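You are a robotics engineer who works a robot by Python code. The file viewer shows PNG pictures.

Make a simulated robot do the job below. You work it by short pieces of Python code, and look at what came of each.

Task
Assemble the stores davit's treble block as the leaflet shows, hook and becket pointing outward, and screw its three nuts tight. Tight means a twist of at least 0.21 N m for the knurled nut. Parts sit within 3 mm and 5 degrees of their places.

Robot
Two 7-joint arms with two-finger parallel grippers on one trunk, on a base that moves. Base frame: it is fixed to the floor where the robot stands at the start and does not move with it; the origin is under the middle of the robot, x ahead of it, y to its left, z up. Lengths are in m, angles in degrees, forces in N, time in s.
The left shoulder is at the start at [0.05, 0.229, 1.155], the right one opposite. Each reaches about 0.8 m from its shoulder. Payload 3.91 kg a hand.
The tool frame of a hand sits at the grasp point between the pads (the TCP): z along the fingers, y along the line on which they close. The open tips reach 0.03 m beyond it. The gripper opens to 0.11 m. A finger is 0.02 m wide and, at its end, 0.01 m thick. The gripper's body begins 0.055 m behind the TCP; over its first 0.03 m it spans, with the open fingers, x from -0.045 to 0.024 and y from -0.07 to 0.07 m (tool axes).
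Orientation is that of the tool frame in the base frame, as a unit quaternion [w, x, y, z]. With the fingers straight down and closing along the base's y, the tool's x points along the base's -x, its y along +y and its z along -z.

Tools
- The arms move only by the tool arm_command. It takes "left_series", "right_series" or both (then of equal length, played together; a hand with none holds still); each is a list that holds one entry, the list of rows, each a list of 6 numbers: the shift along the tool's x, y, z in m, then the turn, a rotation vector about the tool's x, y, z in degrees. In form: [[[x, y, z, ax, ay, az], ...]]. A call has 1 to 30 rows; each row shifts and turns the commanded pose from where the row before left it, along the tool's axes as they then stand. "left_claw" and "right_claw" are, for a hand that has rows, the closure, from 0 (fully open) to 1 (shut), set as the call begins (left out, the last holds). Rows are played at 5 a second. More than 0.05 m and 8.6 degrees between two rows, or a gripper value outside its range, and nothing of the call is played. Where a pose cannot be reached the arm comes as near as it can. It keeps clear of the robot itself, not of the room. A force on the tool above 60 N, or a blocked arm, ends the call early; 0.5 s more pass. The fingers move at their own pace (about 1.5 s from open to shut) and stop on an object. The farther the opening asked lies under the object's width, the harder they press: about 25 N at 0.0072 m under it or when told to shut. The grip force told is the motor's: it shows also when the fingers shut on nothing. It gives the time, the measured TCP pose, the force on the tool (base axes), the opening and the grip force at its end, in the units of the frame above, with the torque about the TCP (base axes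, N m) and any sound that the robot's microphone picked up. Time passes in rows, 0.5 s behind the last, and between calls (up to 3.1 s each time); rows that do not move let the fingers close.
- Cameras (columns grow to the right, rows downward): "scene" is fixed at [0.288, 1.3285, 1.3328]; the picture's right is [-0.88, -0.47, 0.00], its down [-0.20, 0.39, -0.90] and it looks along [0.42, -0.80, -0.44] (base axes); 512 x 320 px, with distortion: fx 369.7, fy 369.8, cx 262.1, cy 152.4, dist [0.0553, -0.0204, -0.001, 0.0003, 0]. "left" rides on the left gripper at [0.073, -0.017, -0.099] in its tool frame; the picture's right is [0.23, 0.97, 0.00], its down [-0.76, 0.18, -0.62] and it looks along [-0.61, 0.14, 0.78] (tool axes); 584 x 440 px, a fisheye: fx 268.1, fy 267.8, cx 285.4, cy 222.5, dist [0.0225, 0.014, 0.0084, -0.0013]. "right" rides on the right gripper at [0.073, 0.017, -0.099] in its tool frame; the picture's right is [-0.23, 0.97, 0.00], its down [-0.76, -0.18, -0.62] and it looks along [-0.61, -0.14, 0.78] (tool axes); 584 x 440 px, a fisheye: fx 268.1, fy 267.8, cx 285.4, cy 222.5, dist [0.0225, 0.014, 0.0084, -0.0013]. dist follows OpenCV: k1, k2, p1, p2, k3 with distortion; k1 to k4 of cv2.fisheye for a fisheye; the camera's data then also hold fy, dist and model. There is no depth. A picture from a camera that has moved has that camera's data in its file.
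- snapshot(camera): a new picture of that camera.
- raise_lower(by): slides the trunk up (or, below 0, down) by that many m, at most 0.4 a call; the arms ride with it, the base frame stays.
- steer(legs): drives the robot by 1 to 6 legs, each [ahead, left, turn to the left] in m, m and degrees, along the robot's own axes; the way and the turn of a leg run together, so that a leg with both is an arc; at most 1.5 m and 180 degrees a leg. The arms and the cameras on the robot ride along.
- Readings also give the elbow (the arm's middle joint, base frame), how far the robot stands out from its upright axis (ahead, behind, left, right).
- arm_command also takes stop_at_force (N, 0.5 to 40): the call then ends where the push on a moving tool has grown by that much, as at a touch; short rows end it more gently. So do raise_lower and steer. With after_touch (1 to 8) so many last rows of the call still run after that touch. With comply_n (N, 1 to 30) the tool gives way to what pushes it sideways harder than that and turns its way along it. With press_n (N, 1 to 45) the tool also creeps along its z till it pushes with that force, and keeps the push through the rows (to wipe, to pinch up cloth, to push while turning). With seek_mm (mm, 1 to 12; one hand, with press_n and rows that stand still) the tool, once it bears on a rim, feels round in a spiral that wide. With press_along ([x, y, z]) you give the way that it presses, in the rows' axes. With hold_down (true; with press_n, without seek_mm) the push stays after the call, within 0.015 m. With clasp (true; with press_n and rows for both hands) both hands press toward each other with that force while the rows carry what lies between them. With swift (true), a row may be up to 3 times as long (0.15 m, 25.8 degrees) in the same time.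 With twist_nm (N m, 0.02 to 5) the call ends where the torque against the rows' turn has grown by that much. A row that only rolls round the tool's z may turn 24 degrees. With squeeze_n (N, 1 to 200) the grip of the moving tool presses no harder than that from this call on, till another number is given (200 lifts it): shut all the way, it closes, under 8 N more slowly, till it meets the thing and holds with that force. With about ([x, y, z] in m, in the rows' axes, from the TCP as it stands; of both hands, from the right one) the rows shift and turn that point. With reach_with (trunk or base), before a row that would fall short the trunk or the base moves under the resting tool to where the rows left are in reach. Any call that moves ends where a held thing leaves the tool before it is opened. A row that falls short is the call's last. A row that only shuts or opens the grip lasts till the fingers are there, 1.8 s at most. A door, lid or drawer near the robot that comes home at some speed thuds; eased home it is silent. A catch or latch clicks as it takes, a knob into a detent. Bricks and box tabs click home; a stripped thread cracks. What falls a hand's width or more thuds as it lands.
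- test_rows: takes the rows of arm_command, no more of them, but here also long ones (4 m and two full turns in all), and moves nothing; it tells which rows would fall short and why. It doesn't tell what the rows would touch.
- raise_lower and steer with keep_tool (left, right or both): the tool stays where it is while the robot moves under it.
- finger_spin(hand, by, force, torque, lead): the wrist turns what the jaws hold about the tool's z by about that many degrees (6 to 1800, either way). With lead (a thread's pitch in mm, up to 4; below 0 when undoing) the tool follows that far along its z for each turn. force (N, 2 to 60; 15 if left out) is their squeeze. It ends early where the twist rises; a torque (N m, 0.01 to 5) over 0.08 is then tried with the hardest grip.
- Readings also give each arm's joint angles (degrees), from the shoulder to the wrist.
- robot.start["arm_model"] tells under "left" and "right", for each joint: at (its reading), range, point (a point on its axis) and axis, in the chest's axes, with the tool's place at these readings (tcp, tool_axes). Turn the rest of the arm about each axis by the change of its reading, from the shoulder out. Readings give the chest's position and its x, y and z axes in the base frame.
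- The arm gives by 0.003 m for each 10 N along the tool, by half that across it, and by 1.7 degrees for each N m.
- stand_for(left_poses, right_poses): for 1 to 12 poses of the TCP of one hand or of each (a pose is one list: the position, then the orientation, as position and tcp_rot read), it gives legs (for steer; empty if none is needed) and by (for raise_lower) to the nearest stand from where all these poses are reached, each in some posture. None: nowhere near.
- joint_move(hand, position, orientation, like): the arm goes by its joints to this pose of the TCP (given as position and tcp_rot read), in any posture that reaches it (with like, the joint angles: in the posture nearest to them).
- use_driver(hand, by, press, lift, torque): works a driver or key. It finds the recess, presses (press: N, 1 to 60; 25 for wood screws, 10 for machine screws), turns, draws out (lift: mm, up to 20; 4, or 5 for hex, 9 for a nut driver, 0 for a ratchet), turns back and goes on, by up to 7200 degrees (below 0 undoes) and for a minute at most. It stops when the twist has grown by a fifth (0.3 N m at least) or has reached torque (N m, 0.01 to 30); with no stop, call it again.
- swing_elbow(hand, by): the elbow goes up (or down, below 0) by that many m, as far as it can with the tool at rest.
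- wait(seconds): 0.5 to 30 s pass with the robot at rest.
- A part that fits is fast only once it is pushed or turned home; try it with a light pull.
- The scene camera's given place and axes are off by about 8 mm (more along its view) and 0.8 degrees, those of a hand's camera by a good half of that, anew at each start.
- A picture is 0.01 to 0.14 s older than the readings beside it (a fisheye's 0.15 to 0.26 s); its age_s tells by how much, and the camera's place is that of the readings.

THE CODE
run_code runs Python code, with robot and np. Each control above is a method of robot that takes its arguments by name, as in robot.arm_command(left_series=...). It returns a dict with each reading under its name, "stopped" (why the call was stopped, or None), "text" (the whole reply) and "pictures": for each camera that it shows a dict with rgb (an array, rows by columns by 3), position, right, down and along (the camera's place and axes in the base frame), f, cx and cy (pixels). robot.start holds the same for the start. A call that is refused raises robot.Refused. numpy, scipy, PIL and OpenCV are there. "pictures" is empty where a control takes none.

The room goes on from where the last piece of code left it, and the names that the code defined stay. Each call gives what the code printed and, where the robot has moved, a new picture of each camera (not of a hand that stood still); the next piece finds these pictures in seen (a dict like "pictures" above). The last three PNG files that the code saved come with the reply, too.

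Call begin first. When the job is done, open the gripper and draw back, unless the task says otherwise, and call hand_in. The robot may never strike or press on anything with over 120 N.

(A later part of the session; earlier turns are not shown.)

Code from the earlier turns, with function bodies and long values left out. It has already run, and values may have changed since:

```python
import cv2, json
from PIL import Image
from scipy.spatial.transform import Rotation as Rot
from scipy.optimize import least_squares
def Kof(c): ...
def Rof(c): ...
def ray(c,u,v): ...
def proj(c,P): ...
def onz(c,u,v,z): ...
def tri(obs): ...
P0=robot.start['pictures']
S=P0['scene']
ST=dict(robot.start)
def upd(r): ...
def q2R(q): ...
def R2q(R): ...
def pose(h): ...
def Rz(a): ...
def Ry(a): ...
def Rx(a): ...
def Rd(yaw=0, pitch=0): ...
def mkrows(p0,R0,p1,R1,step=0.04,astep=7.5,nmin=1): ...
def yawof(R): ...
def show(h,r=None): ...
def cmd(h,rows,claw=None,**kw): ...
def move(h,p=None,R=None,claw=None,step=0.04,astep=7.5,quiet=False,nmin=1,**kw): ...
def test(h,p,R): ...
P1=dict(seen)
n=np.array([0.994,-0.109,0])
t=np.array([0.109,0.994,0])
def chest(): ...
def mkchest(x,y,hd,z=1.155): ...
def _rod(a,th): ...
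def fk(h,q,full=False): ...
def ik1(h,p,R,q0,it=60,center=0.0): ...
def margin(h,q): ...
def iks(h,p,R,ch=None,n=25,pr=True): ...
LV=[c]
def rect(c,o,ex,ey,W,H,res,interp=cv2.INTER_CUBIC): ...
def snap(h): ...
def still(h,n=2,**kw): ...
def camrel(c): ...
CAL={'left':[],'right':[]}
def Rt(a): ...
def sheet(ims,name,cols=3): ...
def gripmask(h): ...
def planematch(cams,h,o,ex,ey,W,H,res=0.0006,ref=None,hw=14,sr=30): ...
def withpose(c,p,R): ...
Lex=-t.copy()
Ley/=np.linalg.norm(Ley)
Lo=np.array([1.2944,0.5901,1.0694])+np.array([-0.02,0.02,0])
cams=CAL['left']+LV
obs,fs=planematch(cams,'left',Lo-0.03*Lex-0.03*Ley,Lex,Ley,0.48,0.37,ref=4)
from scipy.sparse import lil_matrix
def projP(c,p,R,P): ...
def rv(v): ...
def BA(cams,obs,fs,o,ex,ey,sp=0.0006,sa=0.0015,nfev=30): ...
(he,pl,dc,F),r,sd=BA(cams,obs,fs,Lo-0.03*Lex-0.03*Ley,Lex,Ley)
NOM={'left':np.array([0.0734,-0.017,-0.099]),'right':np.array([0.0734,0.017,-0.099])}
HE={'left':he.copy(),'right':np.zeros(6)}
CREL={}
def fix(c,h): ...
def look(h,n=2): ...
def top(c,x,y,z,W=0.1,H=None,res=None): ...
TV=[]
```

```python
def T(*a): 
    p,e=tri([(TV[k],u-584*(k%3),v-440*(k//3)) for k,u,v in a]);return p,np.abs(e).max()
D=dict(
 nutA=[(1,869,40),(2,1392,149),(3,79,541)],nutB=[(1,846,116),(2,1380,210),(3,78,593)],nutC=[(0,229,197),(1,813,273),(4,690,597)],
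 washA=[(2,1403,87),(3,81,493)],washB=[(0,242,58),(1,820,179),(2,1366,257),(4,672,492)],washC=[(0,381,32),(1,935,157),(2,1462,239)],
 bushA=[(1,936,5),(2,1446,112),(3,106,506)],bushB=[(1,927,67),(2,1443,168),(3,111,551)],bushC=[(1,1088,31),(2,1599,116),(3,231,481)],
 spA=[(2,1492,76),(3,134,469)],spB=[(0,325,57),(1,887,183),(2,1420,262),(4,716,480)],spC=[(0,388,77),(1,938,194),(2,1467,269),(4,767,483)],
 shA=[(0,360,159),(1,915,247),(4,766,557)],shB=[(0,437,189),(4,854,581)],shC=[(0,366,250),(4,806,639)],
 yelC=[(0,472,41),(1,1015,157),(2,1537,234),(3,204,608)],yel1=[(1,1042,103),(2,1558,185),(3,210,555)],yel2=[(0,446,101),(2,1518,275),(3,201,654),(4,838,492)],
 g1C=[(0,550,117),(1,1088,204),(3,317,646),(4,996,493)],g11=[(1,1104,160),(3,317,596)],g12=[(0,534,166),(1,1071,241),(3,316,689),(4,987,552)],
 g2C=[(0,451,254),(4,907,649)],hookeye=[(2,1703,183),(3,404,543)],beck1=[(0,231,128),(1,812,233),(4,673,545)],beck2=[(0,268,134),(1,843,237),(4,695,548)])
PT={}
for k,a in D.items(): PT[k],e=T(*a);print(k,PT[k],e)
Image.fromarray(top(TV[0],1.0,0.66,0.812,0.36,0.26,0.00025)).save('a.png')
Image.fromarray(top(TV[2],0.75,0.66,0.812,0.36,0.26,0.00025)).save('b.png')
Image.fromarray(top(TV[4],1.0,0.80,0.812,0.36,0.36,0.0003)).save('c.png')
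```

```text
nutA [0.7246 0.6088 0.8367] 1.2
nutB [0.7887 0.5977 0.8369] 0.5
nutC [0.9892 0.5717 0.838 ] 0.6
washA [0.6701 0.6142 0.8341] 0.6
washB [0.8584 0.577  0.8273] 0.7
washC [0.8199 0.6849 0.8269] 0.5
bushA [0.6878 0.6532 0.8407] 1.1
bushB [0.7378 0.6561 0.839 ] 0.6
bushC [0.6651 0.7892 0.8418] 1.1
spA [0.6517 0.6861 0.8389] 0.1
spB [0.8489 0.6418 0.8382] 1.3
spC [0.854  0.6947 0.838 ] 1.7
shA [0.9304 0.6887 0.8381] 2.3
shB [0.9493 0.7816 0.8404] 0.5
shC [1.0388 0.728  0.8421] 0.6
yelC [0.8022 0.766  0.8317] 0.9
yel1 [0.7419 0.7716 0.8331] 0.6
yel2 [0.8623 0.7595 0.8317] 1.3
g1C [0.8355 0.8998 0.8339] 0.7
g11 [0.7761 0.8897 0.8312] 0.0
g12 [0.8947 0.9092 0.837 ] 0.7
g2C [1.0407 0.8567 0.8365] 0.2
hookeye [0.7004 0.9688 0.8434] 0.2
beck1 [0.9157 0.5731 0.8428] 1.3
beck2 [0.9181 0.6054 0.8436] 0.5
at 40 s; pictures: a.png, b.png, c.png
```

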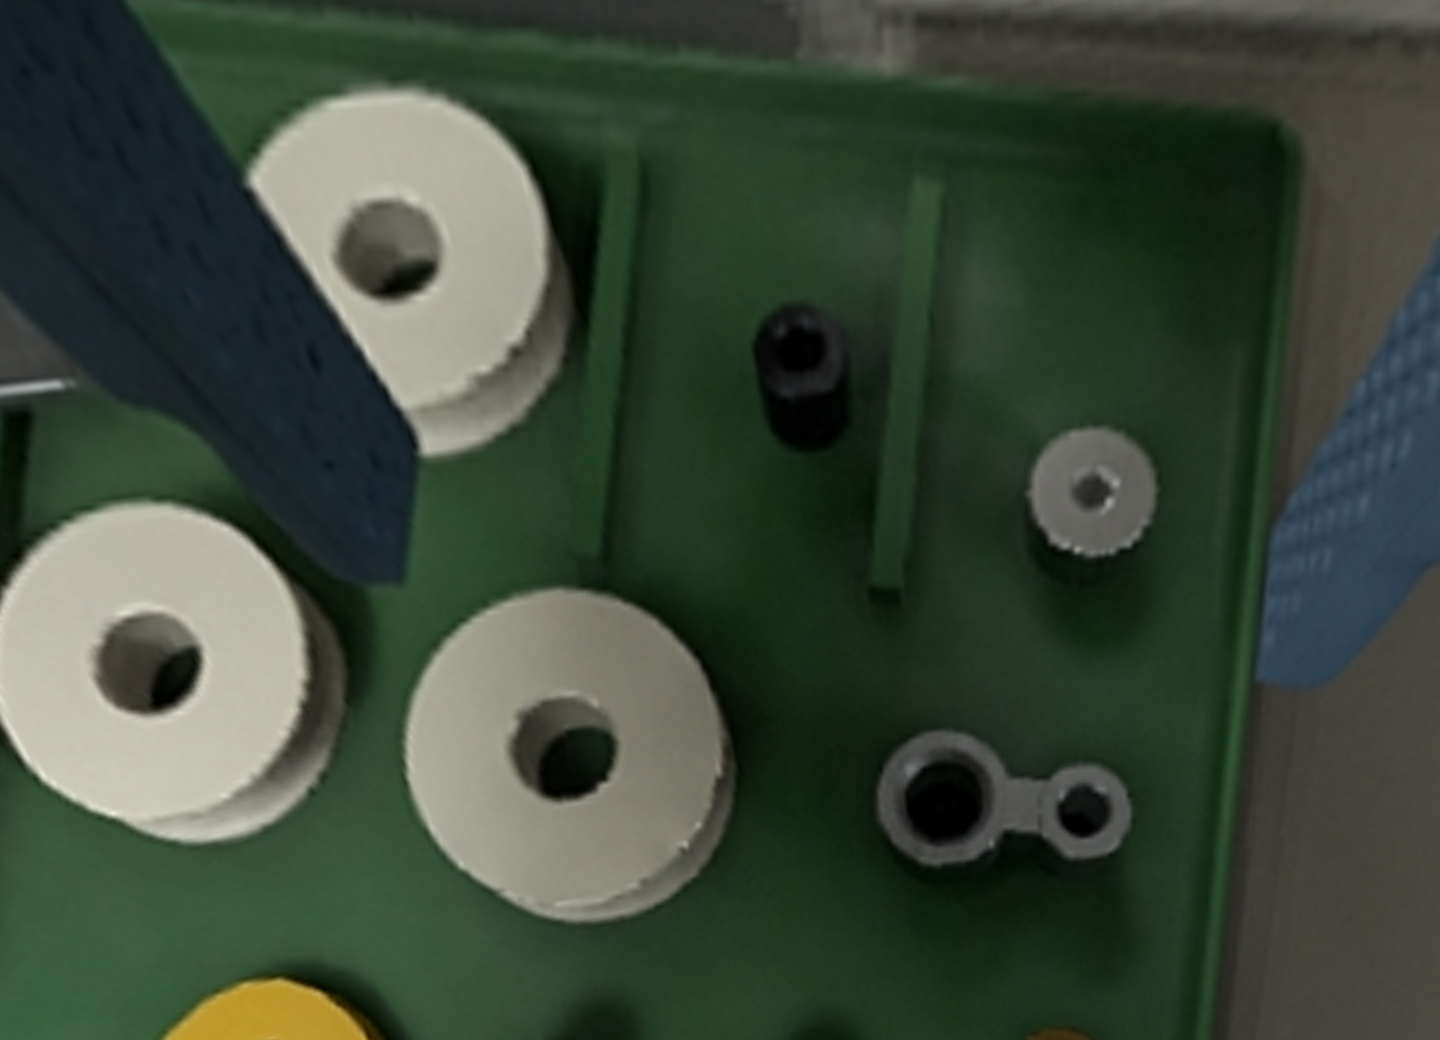

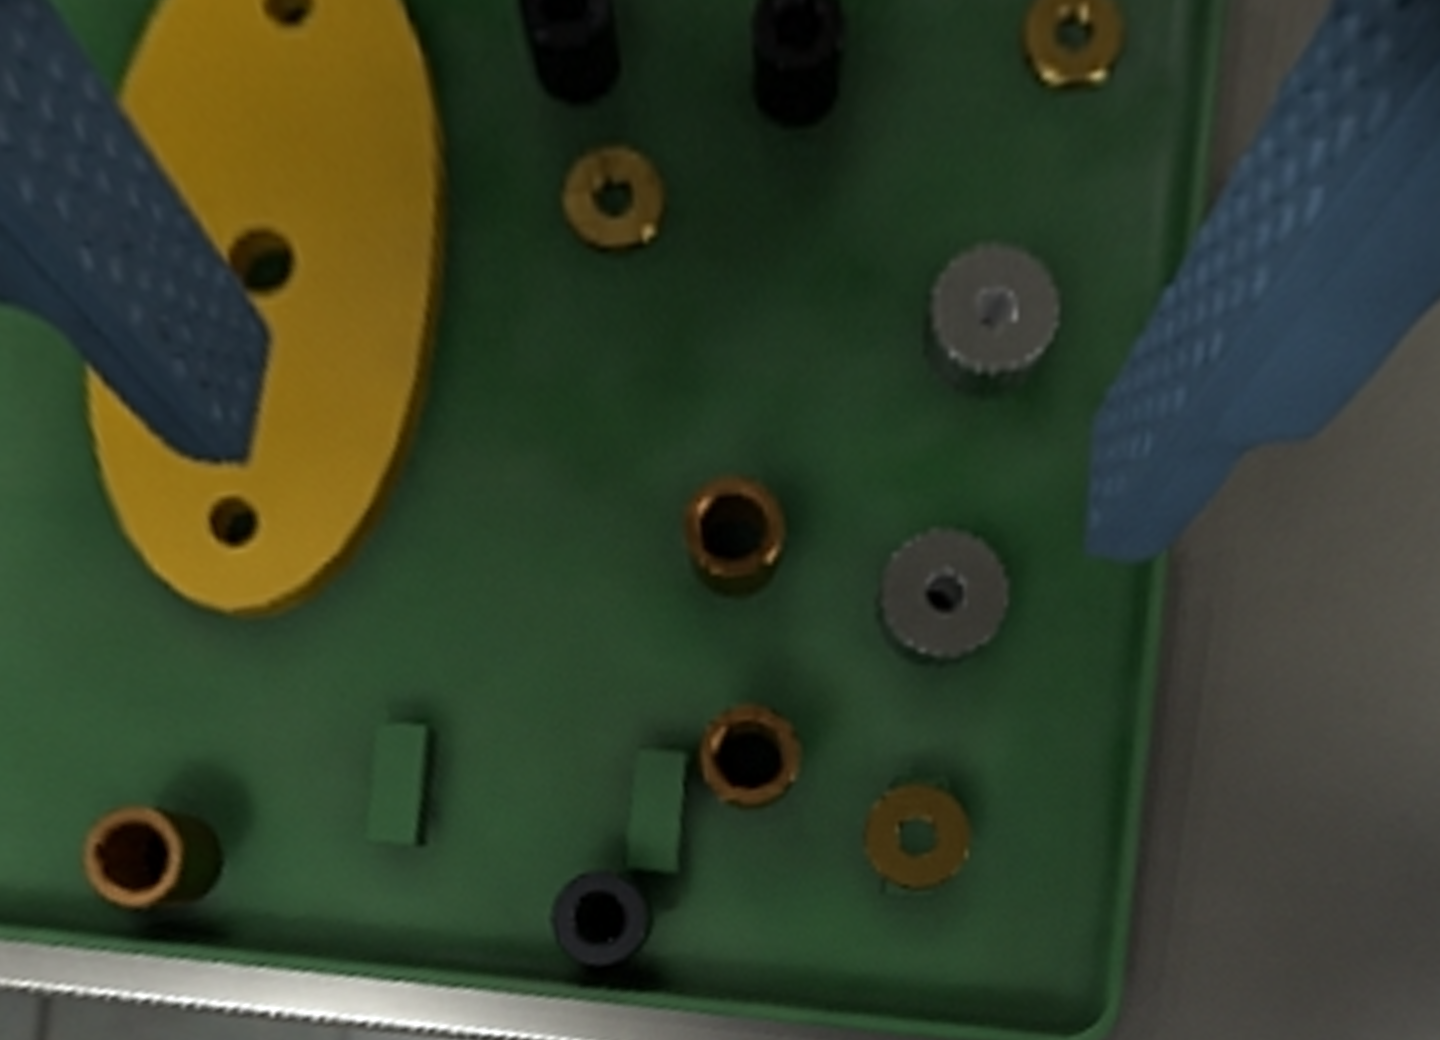

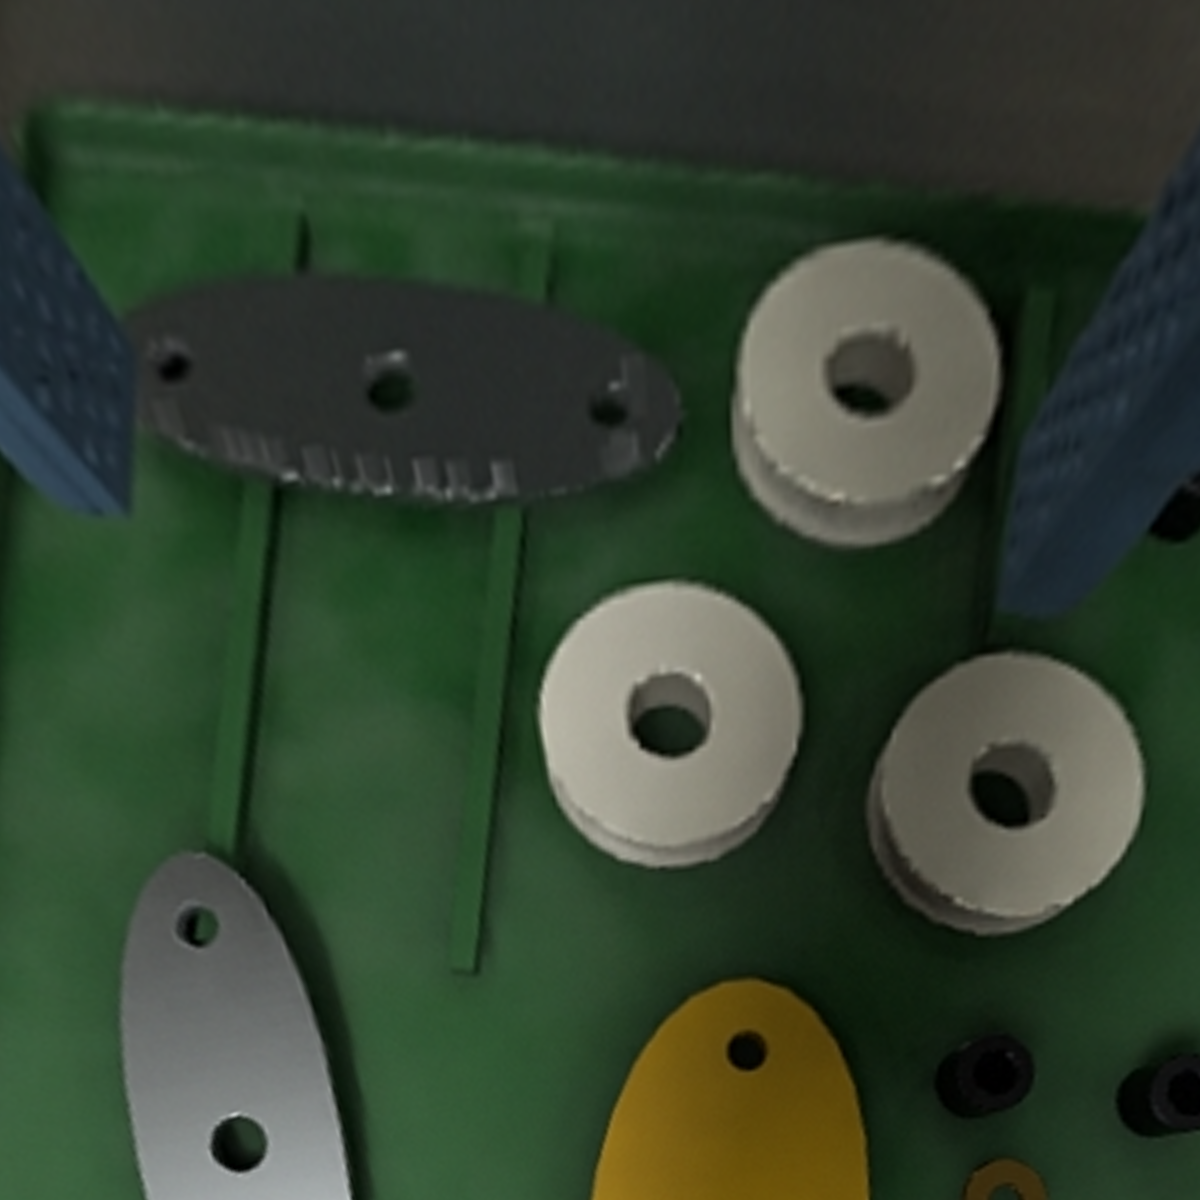

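```python
print('wall foot',onz(P0['right'],243,128,0),onz(S,345,248,0),onz(P0['left'],134,98,0))
print('wall edge',tri([(P1['right'],52,190),(seen_r:=P0['right'],200,212)]))
c,C=chest()
for rel,y in [([0.2,-0.36,-0.03],-6),([0.15,-0.42,-0.03],-40),([0.25,-0.3,-0.03],-6),([0.2,-0.4,-0.05],-30)]:
    p=c+C@rel;print(rel,p,test('right',p,Rd(y)));iks('right',p,Rd(y),n=12)
```

```text
wall foot [ 0.6875 -0.271   0.    ] [ 0.6248 -0.262   0.    ] [ 0.6677 -0.247   0.    ]
wall edge (array([ 0.6644, -0.2756,  0.7207]), [array([ 1. , -5.8]), array([-1.6,  6.4])])
[0.2, -0.36, -0.03] [0.5321 0.0272 1.1299] right hand would fall short: row 3 (row 3: joint 6 at its end (1 is at the shoulder); short by 0.049 m and 0.0 degrees; another posture of the arm reaches the last pose; with reach_with the robot looks for a place from which the rows are in reach)
[0.15, -0.42, -0.03] [ 0.4759 -0.0271  1.1299] every row is in reach
   [  70.  134.  -41.  135.  -55.  102. -135.] margin 9 elbow [ 0.19 -0.04  1.24]
   [ 110.  -11.   61.  135. -127.  -97.  -98.] margin 9 elbow [0.69 0.18 1.27]
   [121. -16.  69. 135.  49.  87.  89.] margin 7 elbow [0.66 0.21 1.32]
[0.25, -0.3, -0.03] [0.5883 0.0814 1.1299] every row is in reach
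   [ 131.   81.  -93.  136.  -57.  111. -120.] margin 4 elbow [ 0.41 -0.13  1.2 ]
[0.2, -0.4, -0.05] [ 0.5278 -0.0126  1.1099] every row is in reach
   [ 102.  -19.   64.  136. -120. -102.  -98.] margin 4 elbow [0.69 0.23 1.23]
at 40 s; pictures: scene
```

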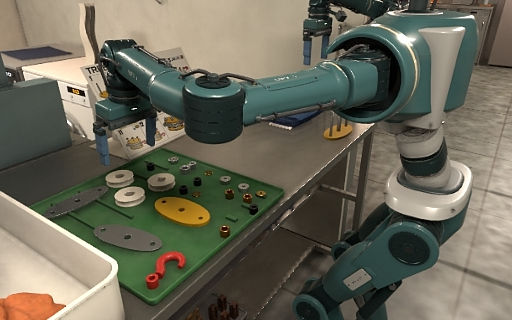

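```python
for rel,y in [([0.05,-0.5,-0.15],-60),([0.05,-0.5,-0.15],-90),([0.08,-0.48,-0.2],-30),([0.08,-0.5,-0.1],-60)]:
    p=c+C@rel;print(rel,p,test('right',p,Rd(y)));iks('right',p,Rd(y),n=12)
```

```text
[0.05, -0.5, -0.15] [ 0.3679 -0.0959  1.0099] right hand would fall short: row 3, 4, 5 (row 3: joint 4 at its end (1 is at the shoulder); short by 0.073 m and 8.0 degrees; another posture of the arm reaches the last pose; with reach_with the robot looks for a place from which the rows are in reach)
   [ 115.   21.   82.  134. -106.  -73. -101.] margin 10 elbow [0.64 0.01 1.28]
   [114.  22.  81. 134.  74.  74.  78.] margin 10 elbow [0.64 0.01 1.28]
[0.05, -0.5, -0.15] [ 0.3679 -0.0959  1.0099] right hand would fall short: row 3, 4, 5 (row 3: joint 4 at its end (1 is at the shoulder); short by 0.073 m and 13.0 degrees; another posture of the arm reaches the last pose; with reach_with the robot looks for a place from which the rows are in reach)
   [ 113.   22.   81.  134. -105.  -75.  -72.] margin 10 elbow [0.64 0.01 1.27]
   [113.  22.  81. 134.  74.  75. 108.] margin 10 elbow [0.64 0.01 1.27]
[0.08, -0.48, -0.2] [ 0.3999 -0.0792  0.9599] right hand would fall short: row 3, 4, 5 (row 3: joint 4 at its end (1 is at the shoulder); short by 0.074 m and 4.0 degrees; another posture of the arm reaches the last pose; with reach_with the robot looks for a place from which the rows are in reach)
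   [ 110.   17.   95.  139.  -95.  -69. -130.] margin 5 elbow [0.66 0.03 1.26]
   [108.  17.  95. 139.  86.  71.  49.] margin 5 elbow [0.66 0.03 1.25]
   [ -64.   28.   85.  139. -100.  112. -170.] margin 2 elbow [0.14 0.04 1.04]
[0.08, -0.5, -0.1] [ 0.3977 -0.0991  1.0599] every row is in reach
   [ 117.   13.   75.  132. -115.  -79.  -92.] margin 12 elbow [0.65 0.06 1.3 ]
   [117.  13.  75. 132.  64.  78.  89.] margin 12 elbow [0.65 0.06 1.3 ]
at 40 s; pictures: scene
```

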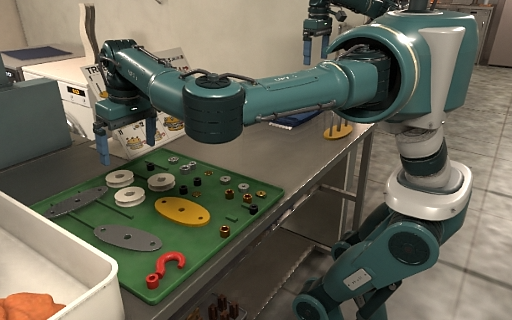

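```python
move('left',[0.80,0.62,1.05],Rd(-6))
r=upd(robot.steer(legs=[[-0.11,0,0]]));print(ST['robot x, y, heading'])
c,C=chest()
for rel,y in [([0.25,-0.5,-0.08],-20),([0.12,-0.60,-0.1],-40)]:
    p=c+C@rel;tx=test('right',p,Rd(y));print(p,tx)
    if 'every' in tx: move('right',p,Rd(y));print(ST['right_joint angles'],ST['right_elbow'])
print(ST['stands out'])
```

```text
left p [0.801  0.6216 1.0508] yaw -5.73 z [ 0.0024  0.0079 -1.    ] F [-1.1, -0.3, 0.2] T [-0.01, 0.05, -0.02] w 0.1099 gf 0.1 t 41.3 
[0.2574, 0.4229, -6.2]
[ 0.4552 -0.1059  1.0856] every row is in reach
right p [ 0.4547 -0.1067  1.0848] yaw -20.04 z [-0.0016  0.0023 -1.    ] F [0.2, -0.4, 0.1] T [-0.05, 0.02, 0.01] w 0.1102 gf 0.1 t 44.8 
[99.2, 107.4, -74.6, 116.3, -81.2, 112.9, -155.8] [0.1788, -0.1081, 1.1542]
[ 0.3152 -0.1913  1.0655] every row is in reach
right p [ 0.3168 -0.1891  1.0685] yaw -39.62 z [ 0.0019 -0.0007 -1.    ] F [-0.3, -0.1, 0.2] T [0.0, 0.02, 0.01] w 0.1102 gf 0.1 t 46.8 
[81.2, 132.8, -69.5, 108.4, -79.7, 101.1, -168.7] [0.0682, -0.0352, 1.1947]
[0.45, 0.295, 0.554, 0.663]
at 47 s; pictures: scene, right, left
```

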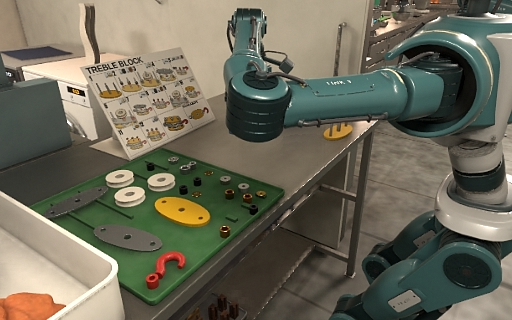

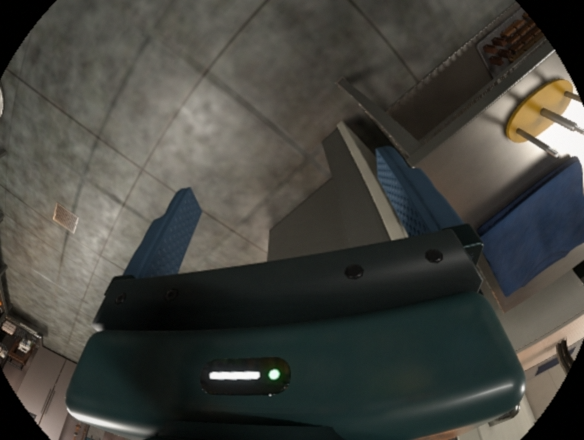

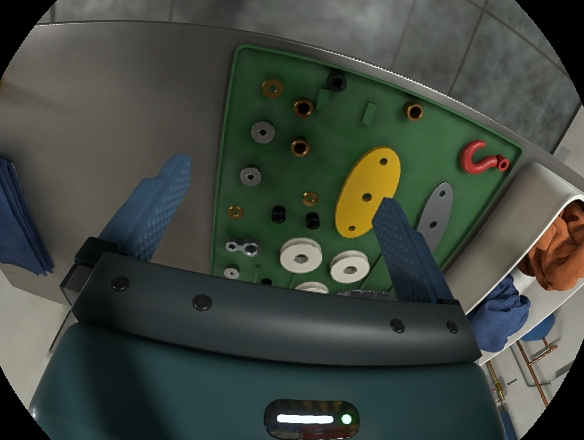

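```python
def goto(x,y,hd=-6):
    X,Y,H=ST['robot x, y, heading'];d=Rz(-H)@np.array([x-X,y-Y,0])
    legs=[[float(d[0]),float(d[1]),0.0]]
    if abs(hd-H)>1.5: legs.append([0,0,float(hd-H)])
    r=upd(robot.steer(legs=legs));print('base',ST['robot x, y, heading'],r['stopped']);return r
goto(0.28,0.22)
BV=[]
for p,R in [([0.70,0.13,1.0],Rd(-6,0)),([0.66,0.16,0.97],Rd(-40,0)),([0.64,0.05,0.97],Rd(25,5)),([0.58,0.11,0.97],Rd(-6,20))]:
    tx=test('left',p,R)
    if 'every row' not in tx: print('skip',tx);continue
    move('left',p,R);BV.append(look('left'));print(ST['left_joint angles'])
sheet([c['rgb'] for c in BV],'a.png',2)
```

```text
base [0.284, 0.2164, -6.0] None
left p [0.6971 0.127  1.    ] yaw -5.96 z [ 0.0021  0.0019 -1.    ] F [-0.2, 0.0, 0.1] T [-0.03, -0.02, -0.03] w 0.1099 gf 0.0 t 51.4 
[88.7, 7.1, -82.3, 89.6, 88.6, -97.6, 82.4]
left p [0.6614 0.1616 0.97  ] yaw -39.88 z [-0.0027 -0.0075 -1.    ] F [0.5, -0.8, 0.1] T [0.03, 0.01, 0.0] w 0.1099 gf 0.0 t 53.3 
[84.9, 14.0, -84.7, 102.9, 86.3, -94.8, 54.7]
left p [0.6406 0.05   0.9694] yaw 24.88 z [ 0.0846  0.0432 -0.9955] F [0.3, -0.5, -0.5] T [-0.03, -0.04, 0.0] w 0.1099 gf 0.1 t 56.1 
[86.4, -8.4, -85.8, 85.0, 81.6, -97.4, 123.3]
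left p [0.5802 0.1097 0.9713] yaw -6.12 z [ 0.3415 -0.0322 -0.9393] F [0.5, -0.2, -0.1] T [-0.05, 0.03, -0.01] w 0.1099 gf 0.0 t 58.1 
[91.2, -1.3, -91.7, 115.6, 72.7, -97.2, 116.0]
at 59 s; pictures: scene, right, left, a.png
```

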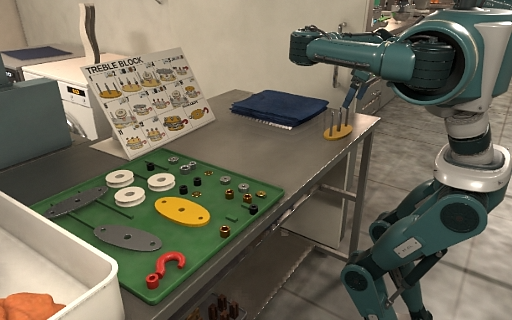

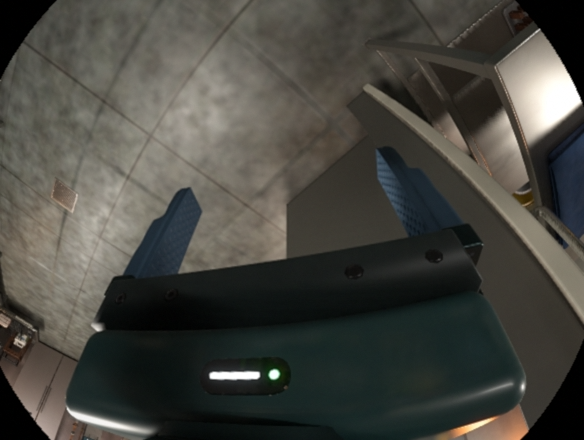

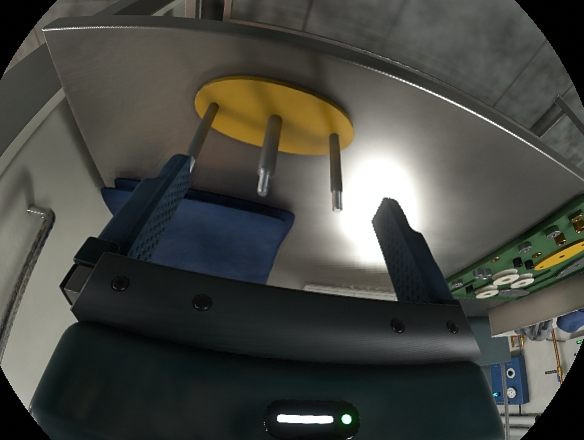

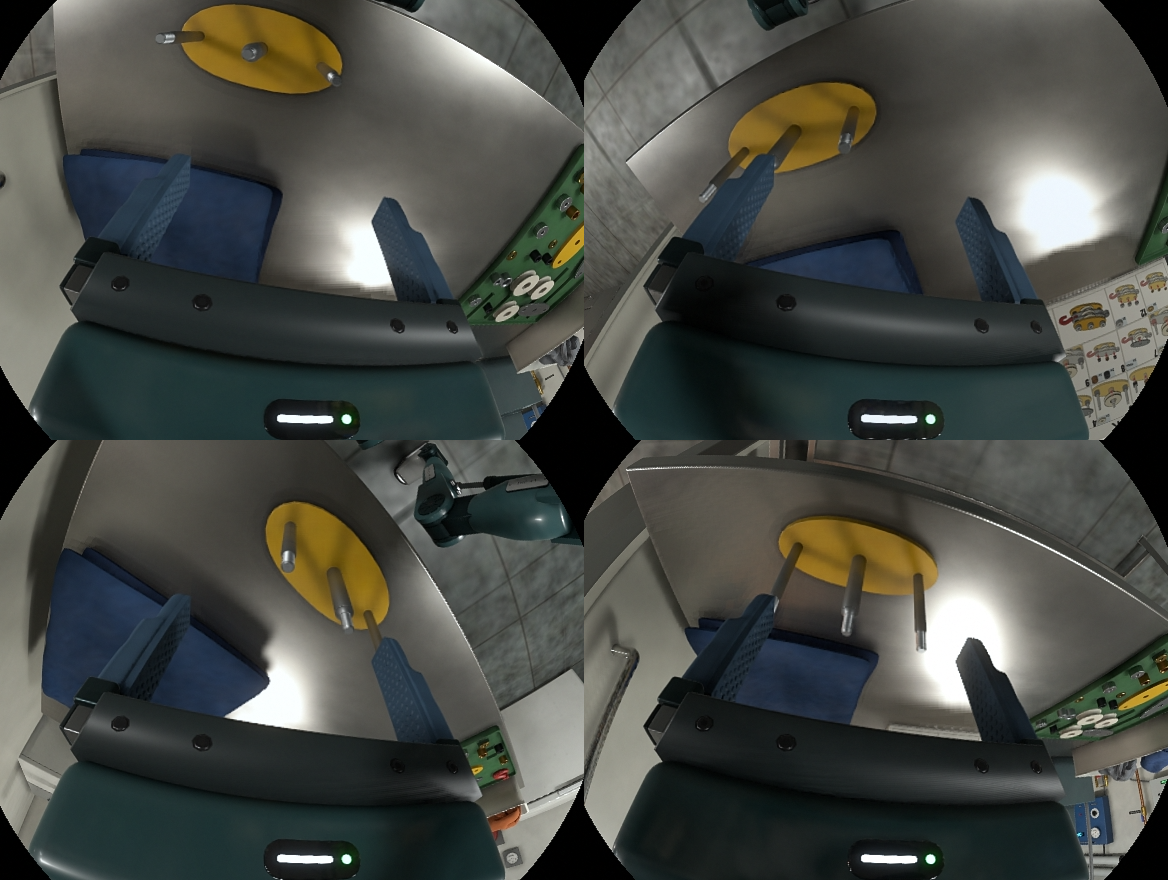

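```python
class View:
    "virtual pinhole view of camera c toward point P; W = width in m at P"
    def __init__(s,c,P,W=0.1,n=600,up=None,H=None,gain=1.0,gamma=1.0):
        s.c=c;P=np.array(P,float);a=P-c['position'];s.d=np.linalg.norm(a);a/=s.d
        up=np.array([0,0,1.]) if up is None else np.array(up,float)
        if abs(a@up)>0.97: up=-np.array(c['down'])*-1
        ex=np.cross(a,up);ex/=np.linalg.norm(ex);ey=np.cross(a,ex)
        H=H or W;s.res=W/n;s.o=P-ex*W/2-ey*H/2;s.ex,s.ey,s.a,s.P=ex,ey,a,P
        s.im=rect(c,s.o,ex,ey,W,H,s.res)
        if gain!=1 or gamma!=1: s.im=np.clip(255*(s.im/255.*gain)**gamma,0,255).astype(np.uint8)
        s.im=np.ascontiguousarray(s.im)
    def px(s,Q):
        Q=np.atleast_2d(Q)-s.c['position'];Q=s.c['position']+Q*(s.d/(Q@s.a))[:,None]-s.o
        return np.c_[Q@s.ex,Q@s.ey]/s.res-.5
    def pt(s,x,y): return s.o+(x+.5)*s.res*s.ex+(y+.5)*s.res*s.ey
    def uv(s,x,y): return proj(s.c,s.pt(x,y))[0]
    def obs(s,x,y): return (s.c,*s.uv(x,y))
    def onz(s,x,y,z): return onz(s.c,*s.uv(x,y),z)
    def line(s,Q,col=(255,0,0),closed=False):
        cv2.polylines(s.im,[np.round(s.px(Q)*16).astype(np.int32)],closed,col,1,cv2.LINE_AA,4);return s
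    def dots(s,Q,col=(255,0,0)):
        for p in s.px(Q): cv2.circle(s.im,tuple(np.round(p*16).astype(int)),16,col,-1,cv2.LINE_AA,4)
        return s
    def circ(s,P,r,col=(255,0,0),R=None,n=40): return s.dots(circle(P,r,R,n),col)
def circle(P,r,R=None,n=40,r2=None):
    a=np.arange(n)*2*np.pi/n;Q=np.c_[r*np.cos(a),(r2 or r)*np.sin(a),0*a]
    return np.array(P)+(Q if R is None else Q@R.T)
VS=[View(c,[0.63,0.1,0.865],0.2,750,H=0.15,gamma=0.8) for c in BV]
sheet([v.im for v in VS],'a.png',2)
```

```text
at 59 s; pictures: a.png
```

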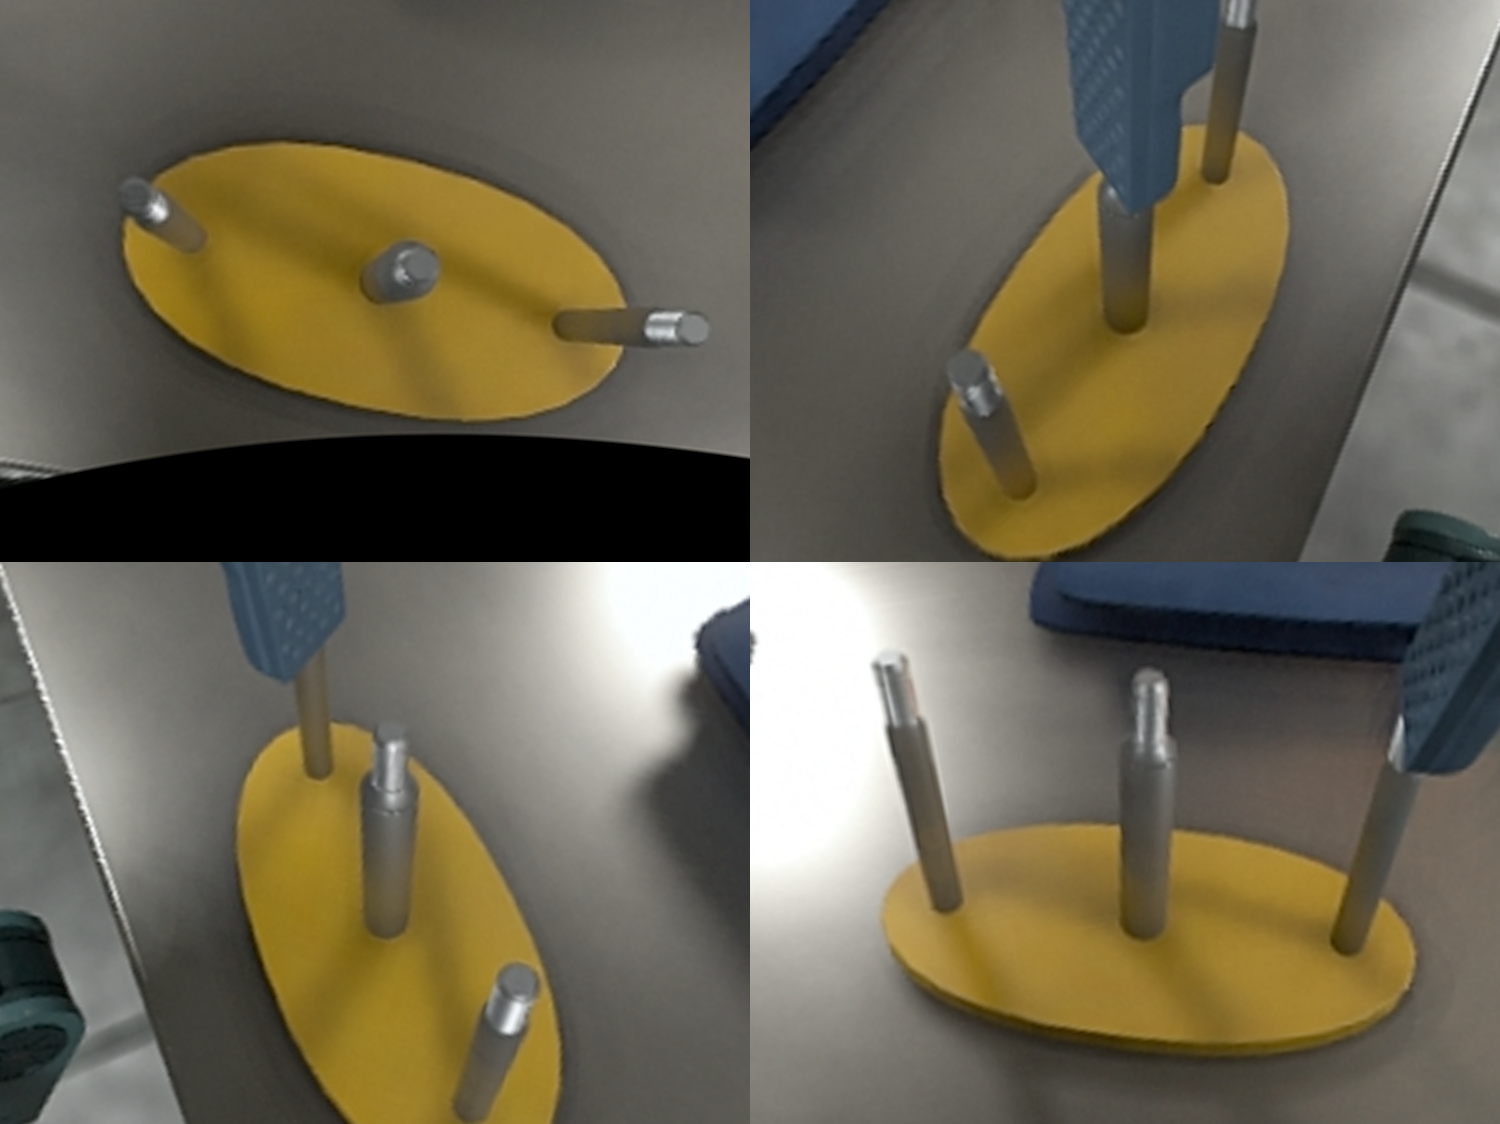

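```python
def TS(VS,a,w=750,h=562,cols=2):
    o=[]
    for x,y in a:
        k=int(x//w)+cols*int(y//h);o.append(VS[k].obs(x%w,y%h))
    p,e=tri(o);return p,np.abs(e).max()
for k,a in dict(tL=[(136,194),(966,367),(889,660)],tC=[(420,265),(391,735),(1150,678)],tR=[(694,328),(518,981)],fL=[(190,235),(1019,483),(318,767),(947,902)],fC=[(386,279),(1126,312),(387,918),(1143,922)],fR=[(569,324),(1216,170),(471,1107),(1348,942)],shL=[(151,206),(981,400),(905,719)],shC=[(412,268),(390,790),(1149,748)]).items(): print(k,TS(VS,a))
from scipy.ndimage import map_coordinates,gaussian_filter1d
def samp(img,uv): return map_coordinates(img,[uv[...,1],uv[...,0]],order=3 if img.size<1e6 else 1,mode='nearest',prefilter=True)
def edges(c,img,P,Pn,rng=4,sign=1,thr=0):
    "P contour points, Pn points a little outward; finds strongest drop (sign=1) of img going outward"
    uv=proj(c,P);t=proj(c,np.roll(P,-1,0))-proj(c,np.roll(P,1,0)) if Pn is None else None
    if Pn is None:
        nn=np.c_[t[:,1],-t[:,0]];ctr=uv.mean(0);nn*=np.sign(((uv-ctr)*nn).sum())
    else: nn=proj(c,Pn)-uv
    nn/=np.linalg.norm(nn,axis=1)[:,None]
    s=np.arange(-rng-1,rng+1.01,0.1);pr=samp(img,uv[:,None]+s[None,:,None]*nn[:,None])
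    g=-gaussian_filter1d(pr,5,axis=1,order=1,mode='nearest')*10
    g=np.abs(g) if sign==0 else g*sign
    g=g[:,10:-10];s=s[10:-10];i=g.argmax(1);gm=g.max(1)
    ok=(i>0)&(i<len(s)-1)&(gm>thr)&(uv[:,0]>3)&(uv[:,0]<580)&(uv[:,1]>3)&(uv[:,1]<436)
    return uv+s[i][:,None]*nn,nn,ok,gm
def chan(c,kind):
    I=c['rgb'].astype(float);R,G,B=I[...,0],I[...,1],I[...,2]
    if kind=='yellow': return (R+G)/2-B-np.maximum(G-R,0)*1.5
    if kind=='gray': return I.mean(2)
    if kind=='notgreen': return 100*((R+B)/2-G)/(I.mean(2)+12)
    if kind=='red': return R-G
    if kind=='blue': return B-R
def fitmodel(cams,model,x0,kind,rngs=(5,3,2),sign=1,thr=3,prior=None,masks=True):
    x=np.array(x0,float);imgs=[chan(c,kind) for c in cams]
    for rg in rngs:
        E=[]
        for c,im in zip(cams,imgs):
            for j,P in enumerate(model(x,c)):
                uv,nn,ok,gm=edges(c,im,P,None,rg,sign,thr)
                if masks:
                    m=gripmask(c['h']);ii=np.clip(np.round(uv).astype(int),0,[583,439]);ok&=m[ii[:,1],ii[:,0]]==0
                E.append((c,j,uv,nn,ok))
        def f(x):
            r=[((proj(c,model(x,c)[j])-uv)*nn).sum(1)[ok] for c,j,uv,nn,ok in E]
            if prior is not None: r.append((x-x0)/np.array(prior)*0.3)
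            return np.concatenate(r)
        s=least_squares(f,x,loss='cauchy',f_scale=0.3,x_scale='jac',diff_step=None);x=s.x
    return x,np.median(np.abs(s.fun)),len(s.fun)
m=lambda x,c:[circle(x[:3],x[4],Rz(np.degrees(x[3])),80,x[5])]
print(fitmodel(BV[:3],m,[0.632,0.1,0.825,np.radians(-11),0.04,0.08],'yellow'))
```

```text
tL (array([0.6418, 0.1535, 0.9175]), np.float64(1.2))
tC (array([0.6313, 0.0946, 0.9174]), np.float64(1.2))
tR (array([0.6217, 0.0355, 0.9165]), np.float64(0.8))
fL (array([0.6412, 0.1535, 0.8284]), np.float64(1.2))
fC (array([0.6316, 0.0937, 0.8288]), np.float64(1.0))
fR (array([0.6215, 0.0347, 0.8296]), np.float64(1.1))
shL (array([0.6417, 0.1534, 0.8997]), np.float64(0.7))
shC (array([0.6315, 0.0942, 0.8968]), np.float64(0.9))
(array([ 0.6314,  0.0942,  0.829 , -0.1671,  0.0394,  0.0798]), np.float64(0.4880598139971694), 208)
at 59 s; pictures: none, as the robot has not moved
```

```python
move('left',[0.632,0.094,0.975],Rd(-9.6))
m2=lambda x,c:[circle([x[0],x[1],x[2]],0.0395,Rz(np.degrees(x[3])),80,0.08)]
c0=look('left',3)
def meas(c):
    d=withpose(c,c0['position'],Rof(c0));x,e,n=fitmodel([d],m2,[0.6314,0.0942,0.829,-0.167],'yellow',rngs=(7,3,2));return np.r_[x[:3]*1e3,np.degrees(x[3]),e]
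b0=meas(c0);print(b0)
for rows in [[[0]*6]]*3+[[[0.002,0,0,0,0,0]],[[-0.002,0,0,0,0,0]],[[0,0.001,0,0,0,0]],[[0,0.001,0,0,0,0]],[[0,-0.001,0,0,0,0]],[[0,-0.001,0,0,0,0]],[[0,0,-0.03,0,0,0],[0]*6,[0,0,0.03,0,0,0]]]:
    cmd('left',rows+[[0]*6]*2);c=look('left',0)
    print(rows[0][:3],'vis',-(meas(c)-b0)[:4].round(2),'tcp',(pose('left')[0]-c0['tp'])*1e3,'cam',((c['position']-c0['position'])*1e3).round(1),ST['left_joint angles'],ST['chest position'])
```

```text
left p [0.6315 0.0962 0.9747] yaw -9.40 z [-0.0068 -0.0095 -0.9999] F [-0.4, 0.5, -1.1] T [-0.02, -0.01, 0.03] w 0.1099 gf 0.0 t 59.6 
[631.7925  92.7961 828.5961  -9.4002   0.4351]
[0, 0, 0] vis [ 0.03 -0.02  0.25  0.07] tcp [0. 0. 0.] cam [-0.  -0.   0.1] [86.8, 1.9, -85.2, 96.2, 87.3, -94.4, 90.7] [0.2841, 0.2153, 1.155]
[0, 0, 0] vis [ 0.22 -0.07 -0.14  0.19] tcp [ 0.  -0.1  0. ] cam [-0.1 -0.   0.1] [86.8, 1.9, -85.2, 96.2, 87.3, -94.4, 90.7] [0.2841, 0.2153, 1.155]
[0, 0, 0] vis [ 0.35 -0.12 -0.28  0.2 ] tcp [ 0.  -0.1  0. ] cam [-0.1 -0.   0.1] [86.8, 1.9, -85.2, 96.2, 87.3, -94.4, 90.7] [0.2841, 0.2153, 1.155]
[0.002, 0, 0] vis [-1.32 -0.18 -0.1   0.06] tcp [-2.1  0.3 -0.7] cam [-1.   1.2  0.3] [86.8, 1.9, -85.2, 96.5, 87.3, -94.5, 91.0] [0.2841, 0.2153, 1.155]
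[-0.002, 0, 0] vis [ 0.04 -0.29 -0.56  0.15] tcp [ 0.1 -0.9 -0.4] cam [0.  0.7 1. ] [86.7, 1.8, -85.2, 96.2, 87.3, -94.5, 90.8] [0.284, 0.2153, 1.155]
[0, 0.001, 0] vis [ 0.41  0.16 -0.18 -0.04] tcp [ 0.8 -0.9 -0.7] cam [ 0.8  0.7 -0.1] [86.7, 1.9, -85.2, 96.1, 87.3, -94.5, 90.6] [0.2841, 0.2153, 1.155]
[0, 0.001, 0] vis [ 0.66  0.36  0.16 -0.08] tcp [ 0.8 -0.9 -0.7] cam [ 0.8  0.7 -0.1] [86.7, 1.9, -85.2, 96.1, 87.3, -94.5, 90.6] [0.2841, 0.2153, 1.155]
[0, -0.001, 0] vis [ 0.52  0.36  0.21 -0.17] tcp [ 0.7 -1.  -0.7] cam [ 0.8  0.6 -0.1] [86.7, 1.9, -85.2, 96.1, 87.3, -94.5, 90.6] [0.2841, 0.2153, 1.155]
[0, -0.001, 0] vis [ 0.04 -1.12  1.37 -0.04] tcp [ 0.4 -1.5  0.9] cam [-0.5 -0.7  0.8] [86.8, 1.6, -85.1, 95.9, 87.4, -94.6, 90.7] [0.2841, 0.2153, 1.155]
[0, 0, -0.03] vis [ 0.76 -2.51  1.79  0.15] tcp [ 0.9 -2.8  2. ] cam [ 0.2 -1.1  2.3] [87.6, 1.4, -85.7, 95.4, 88.0, -94.0, 90.5] [0.2833, 0.2158, 1.1545]
at 68 s; pictures: scene, left
```

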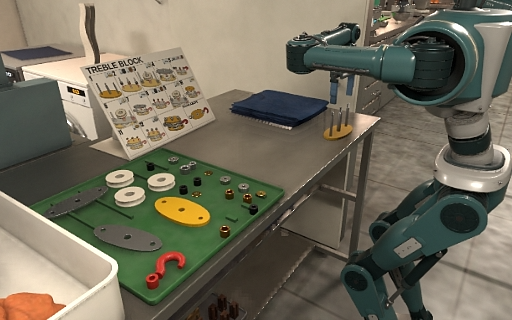

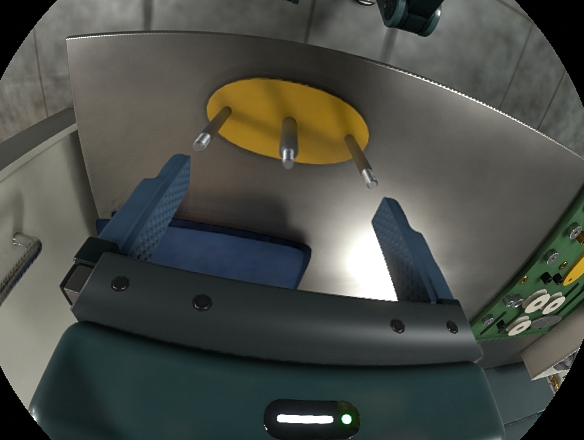

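```python
move('left',[0.72,0.33,0.95],Rd(-9.6))
def claw(h,w,n=2,**kw):
    r=cmd(h,[[0]*6]*n,claw=float(np.clip(1-w/0.11,0,1)),**kw);return r
FV=[]
for w in(0.11,0.07,0.04,0.02,0.0):
    claw('left',w,6);FV.append(look('left',0));print(w,ST['left_grip_width'],ST['left_grip_force'])
CREL['left']=Rot.from_matrix(np.array([c['tR'].T@Rof(c['raw']) for c in TV+BV+FV[:1]]+[c['tR'].T@Rof(c) for c in CAL['left']])).mean().as_matrix()
NOM['left']=np.mean([c['tR'].T@(c['raw']['position']-c['tp']) for c in TV+BV+FV[:1]]+[c['tR'].T@(c['position']-c['tp']) for c in CAL['left']],0);print(NOM)
MOUNT={'left':(NOM['left']+CREL['left']@HE['left'][:3],CREL['left']@rv(HE['left'][3:]))}
def intool(c): return withpose(c,*MOUNT[c['h']])
VS=[]
for c in FV:
    v=View(intool(c),[0,0,0.015],0.15,750,up=[0,0,-1],H=0.075,gamma=0.7);w=c['w']/2
    v.dots(np.array([[sx*0.01,sy*w,0.03] for sx in(-1,1) for sy in (-1,1)]));VS.append(v)
sheet([v.im for v in VS],'a.png',2)
```

```text
left p [0.7218 0.3296 0.9486] yaw -9.87 z [ 0.0016 -0.0042 -1.    ] F [0.3, 0.6, 0.3] T [0.03, 0.01, 0.01] w 0.1099 gf 0.1 t 69.6 
0.11 0.1099 0.1
0.07 0.0698 0.1
0.04 0.04 0.1
0.02 0.0201 0.0
0.0 0.0 19.4
{'left': array([ 0.0733, -0.0171, -0.0986]), 'right': array([ 0.0734,  0.017 , -0.099 ])}
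at 78 s; pictures: scene, left, a.png
```

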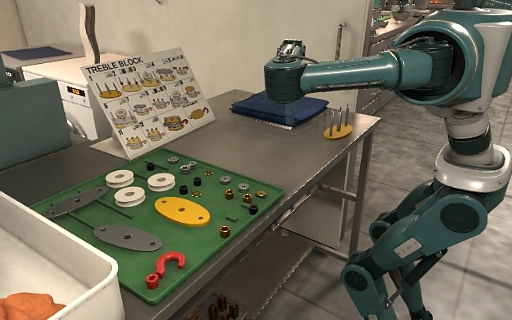

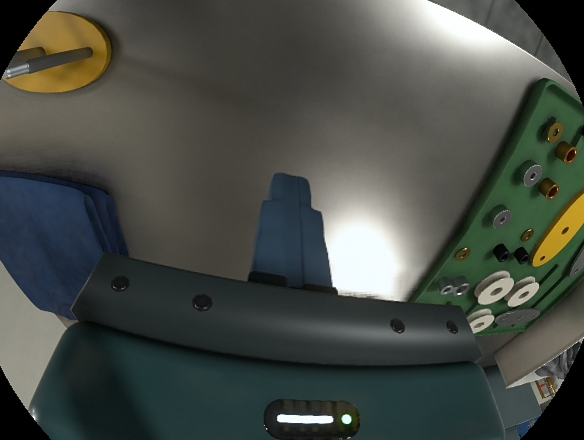

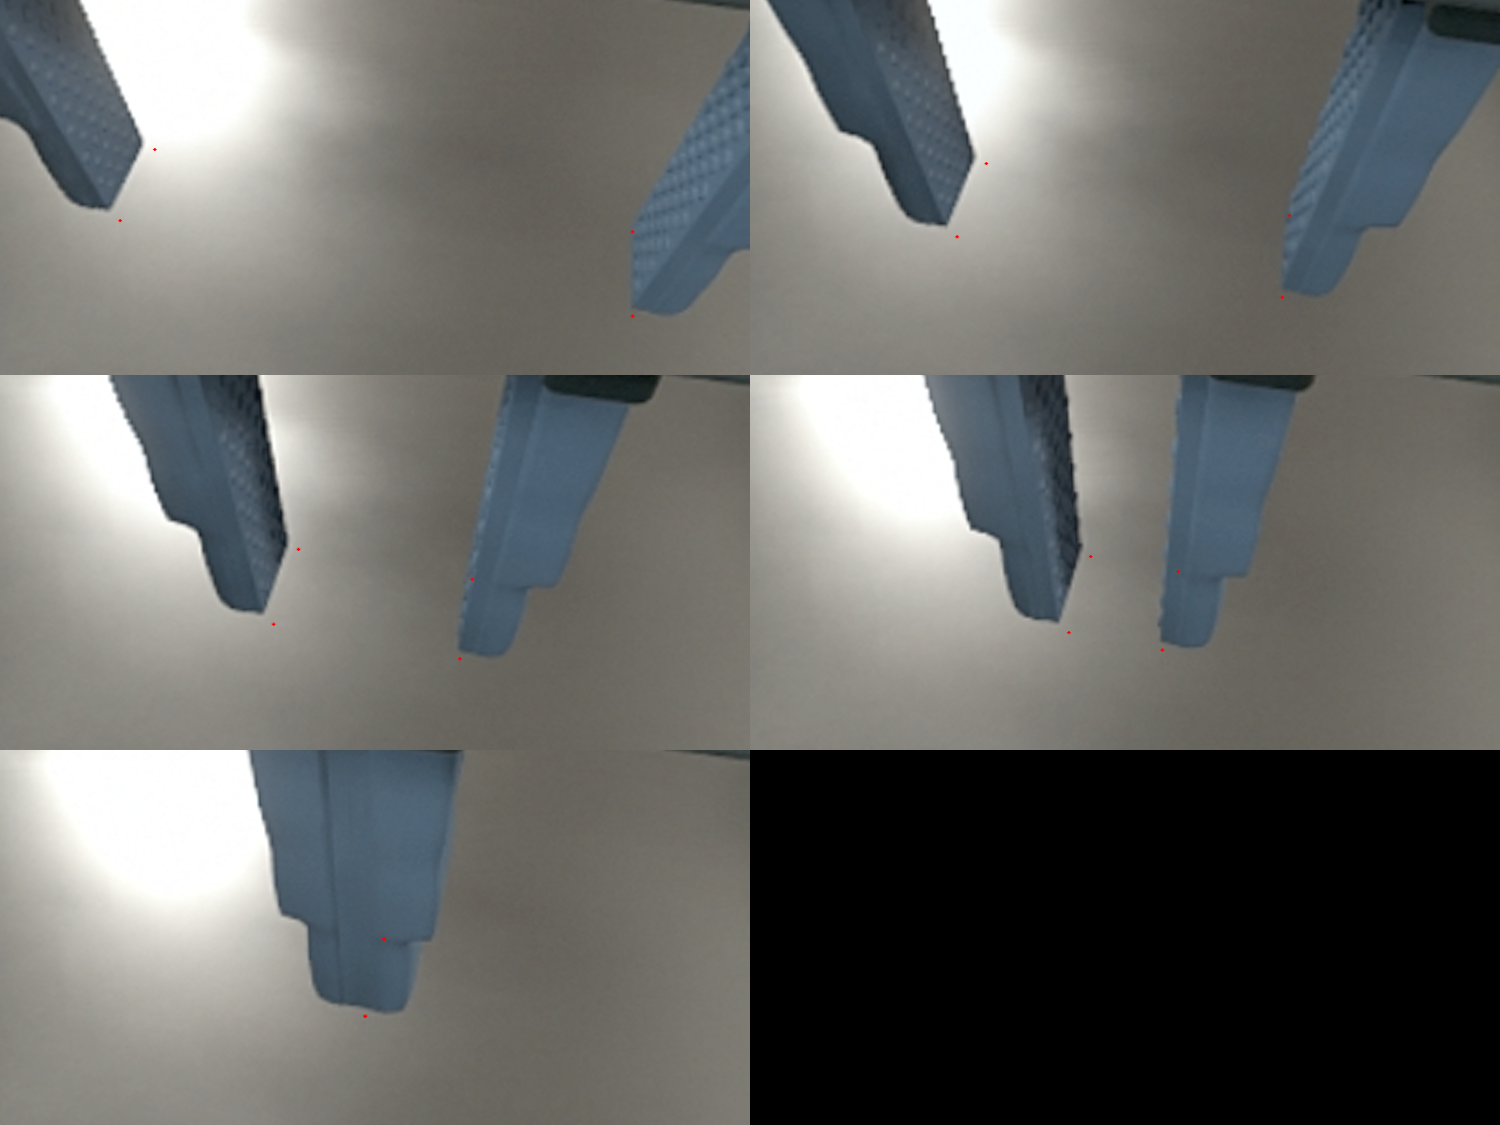

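```python
def tipfit(a,sg):
    o=[]
    for x,y in a:
        k=int(x//750)+2*int(y//375);c,u,v=VS[k].obs(x%750,y%375)
        o.append((withpose(c,c['position']-np.array([0,sg*FV[k]['w']/2,0]),Rof(c)),u,v))
    p,e=tri(o);return p*1e3,np.array(e).ravel()
print(tipfit([(108,210),(946,226),(262,612),(1058,623)],1))
print(tipfit([(143,144),(974,157),(287,543),(1081,547)],1))
print(tipfit([(633,308),(1283,289),(459,651),(1161,641)],-1))
print(MOUNT['left'])
```

```text
(array([ 9.2063,  2.3165, 27.7786]), array([-0. ,  0.1,  0.1,  0. , -0.1, -0.5,  0. ,  0.5]))
(array([-9.8487,  2.2408, 27.9162]), array([ 0.1,  0.6, -0.3,  0.1, -0.2,  0.3,  0.4, -1. ]))
(array([ 9.3253,  0.3648, 27.9137]), array([-0.2,  0.1,  0.3, -0. , -0. ,  0.2, -0.1, -0.3]))
(array([ 0.0761, -0.0159, -0.0992]), array([[ 0.2261, -0.759 , -0.6106],
       [ 0.974 ,  0.1835,  0.1325],
       [ 0.0115, -0.6247,  0.7808]]))
at 78 s; pictures: none, as the robot has not moved
```

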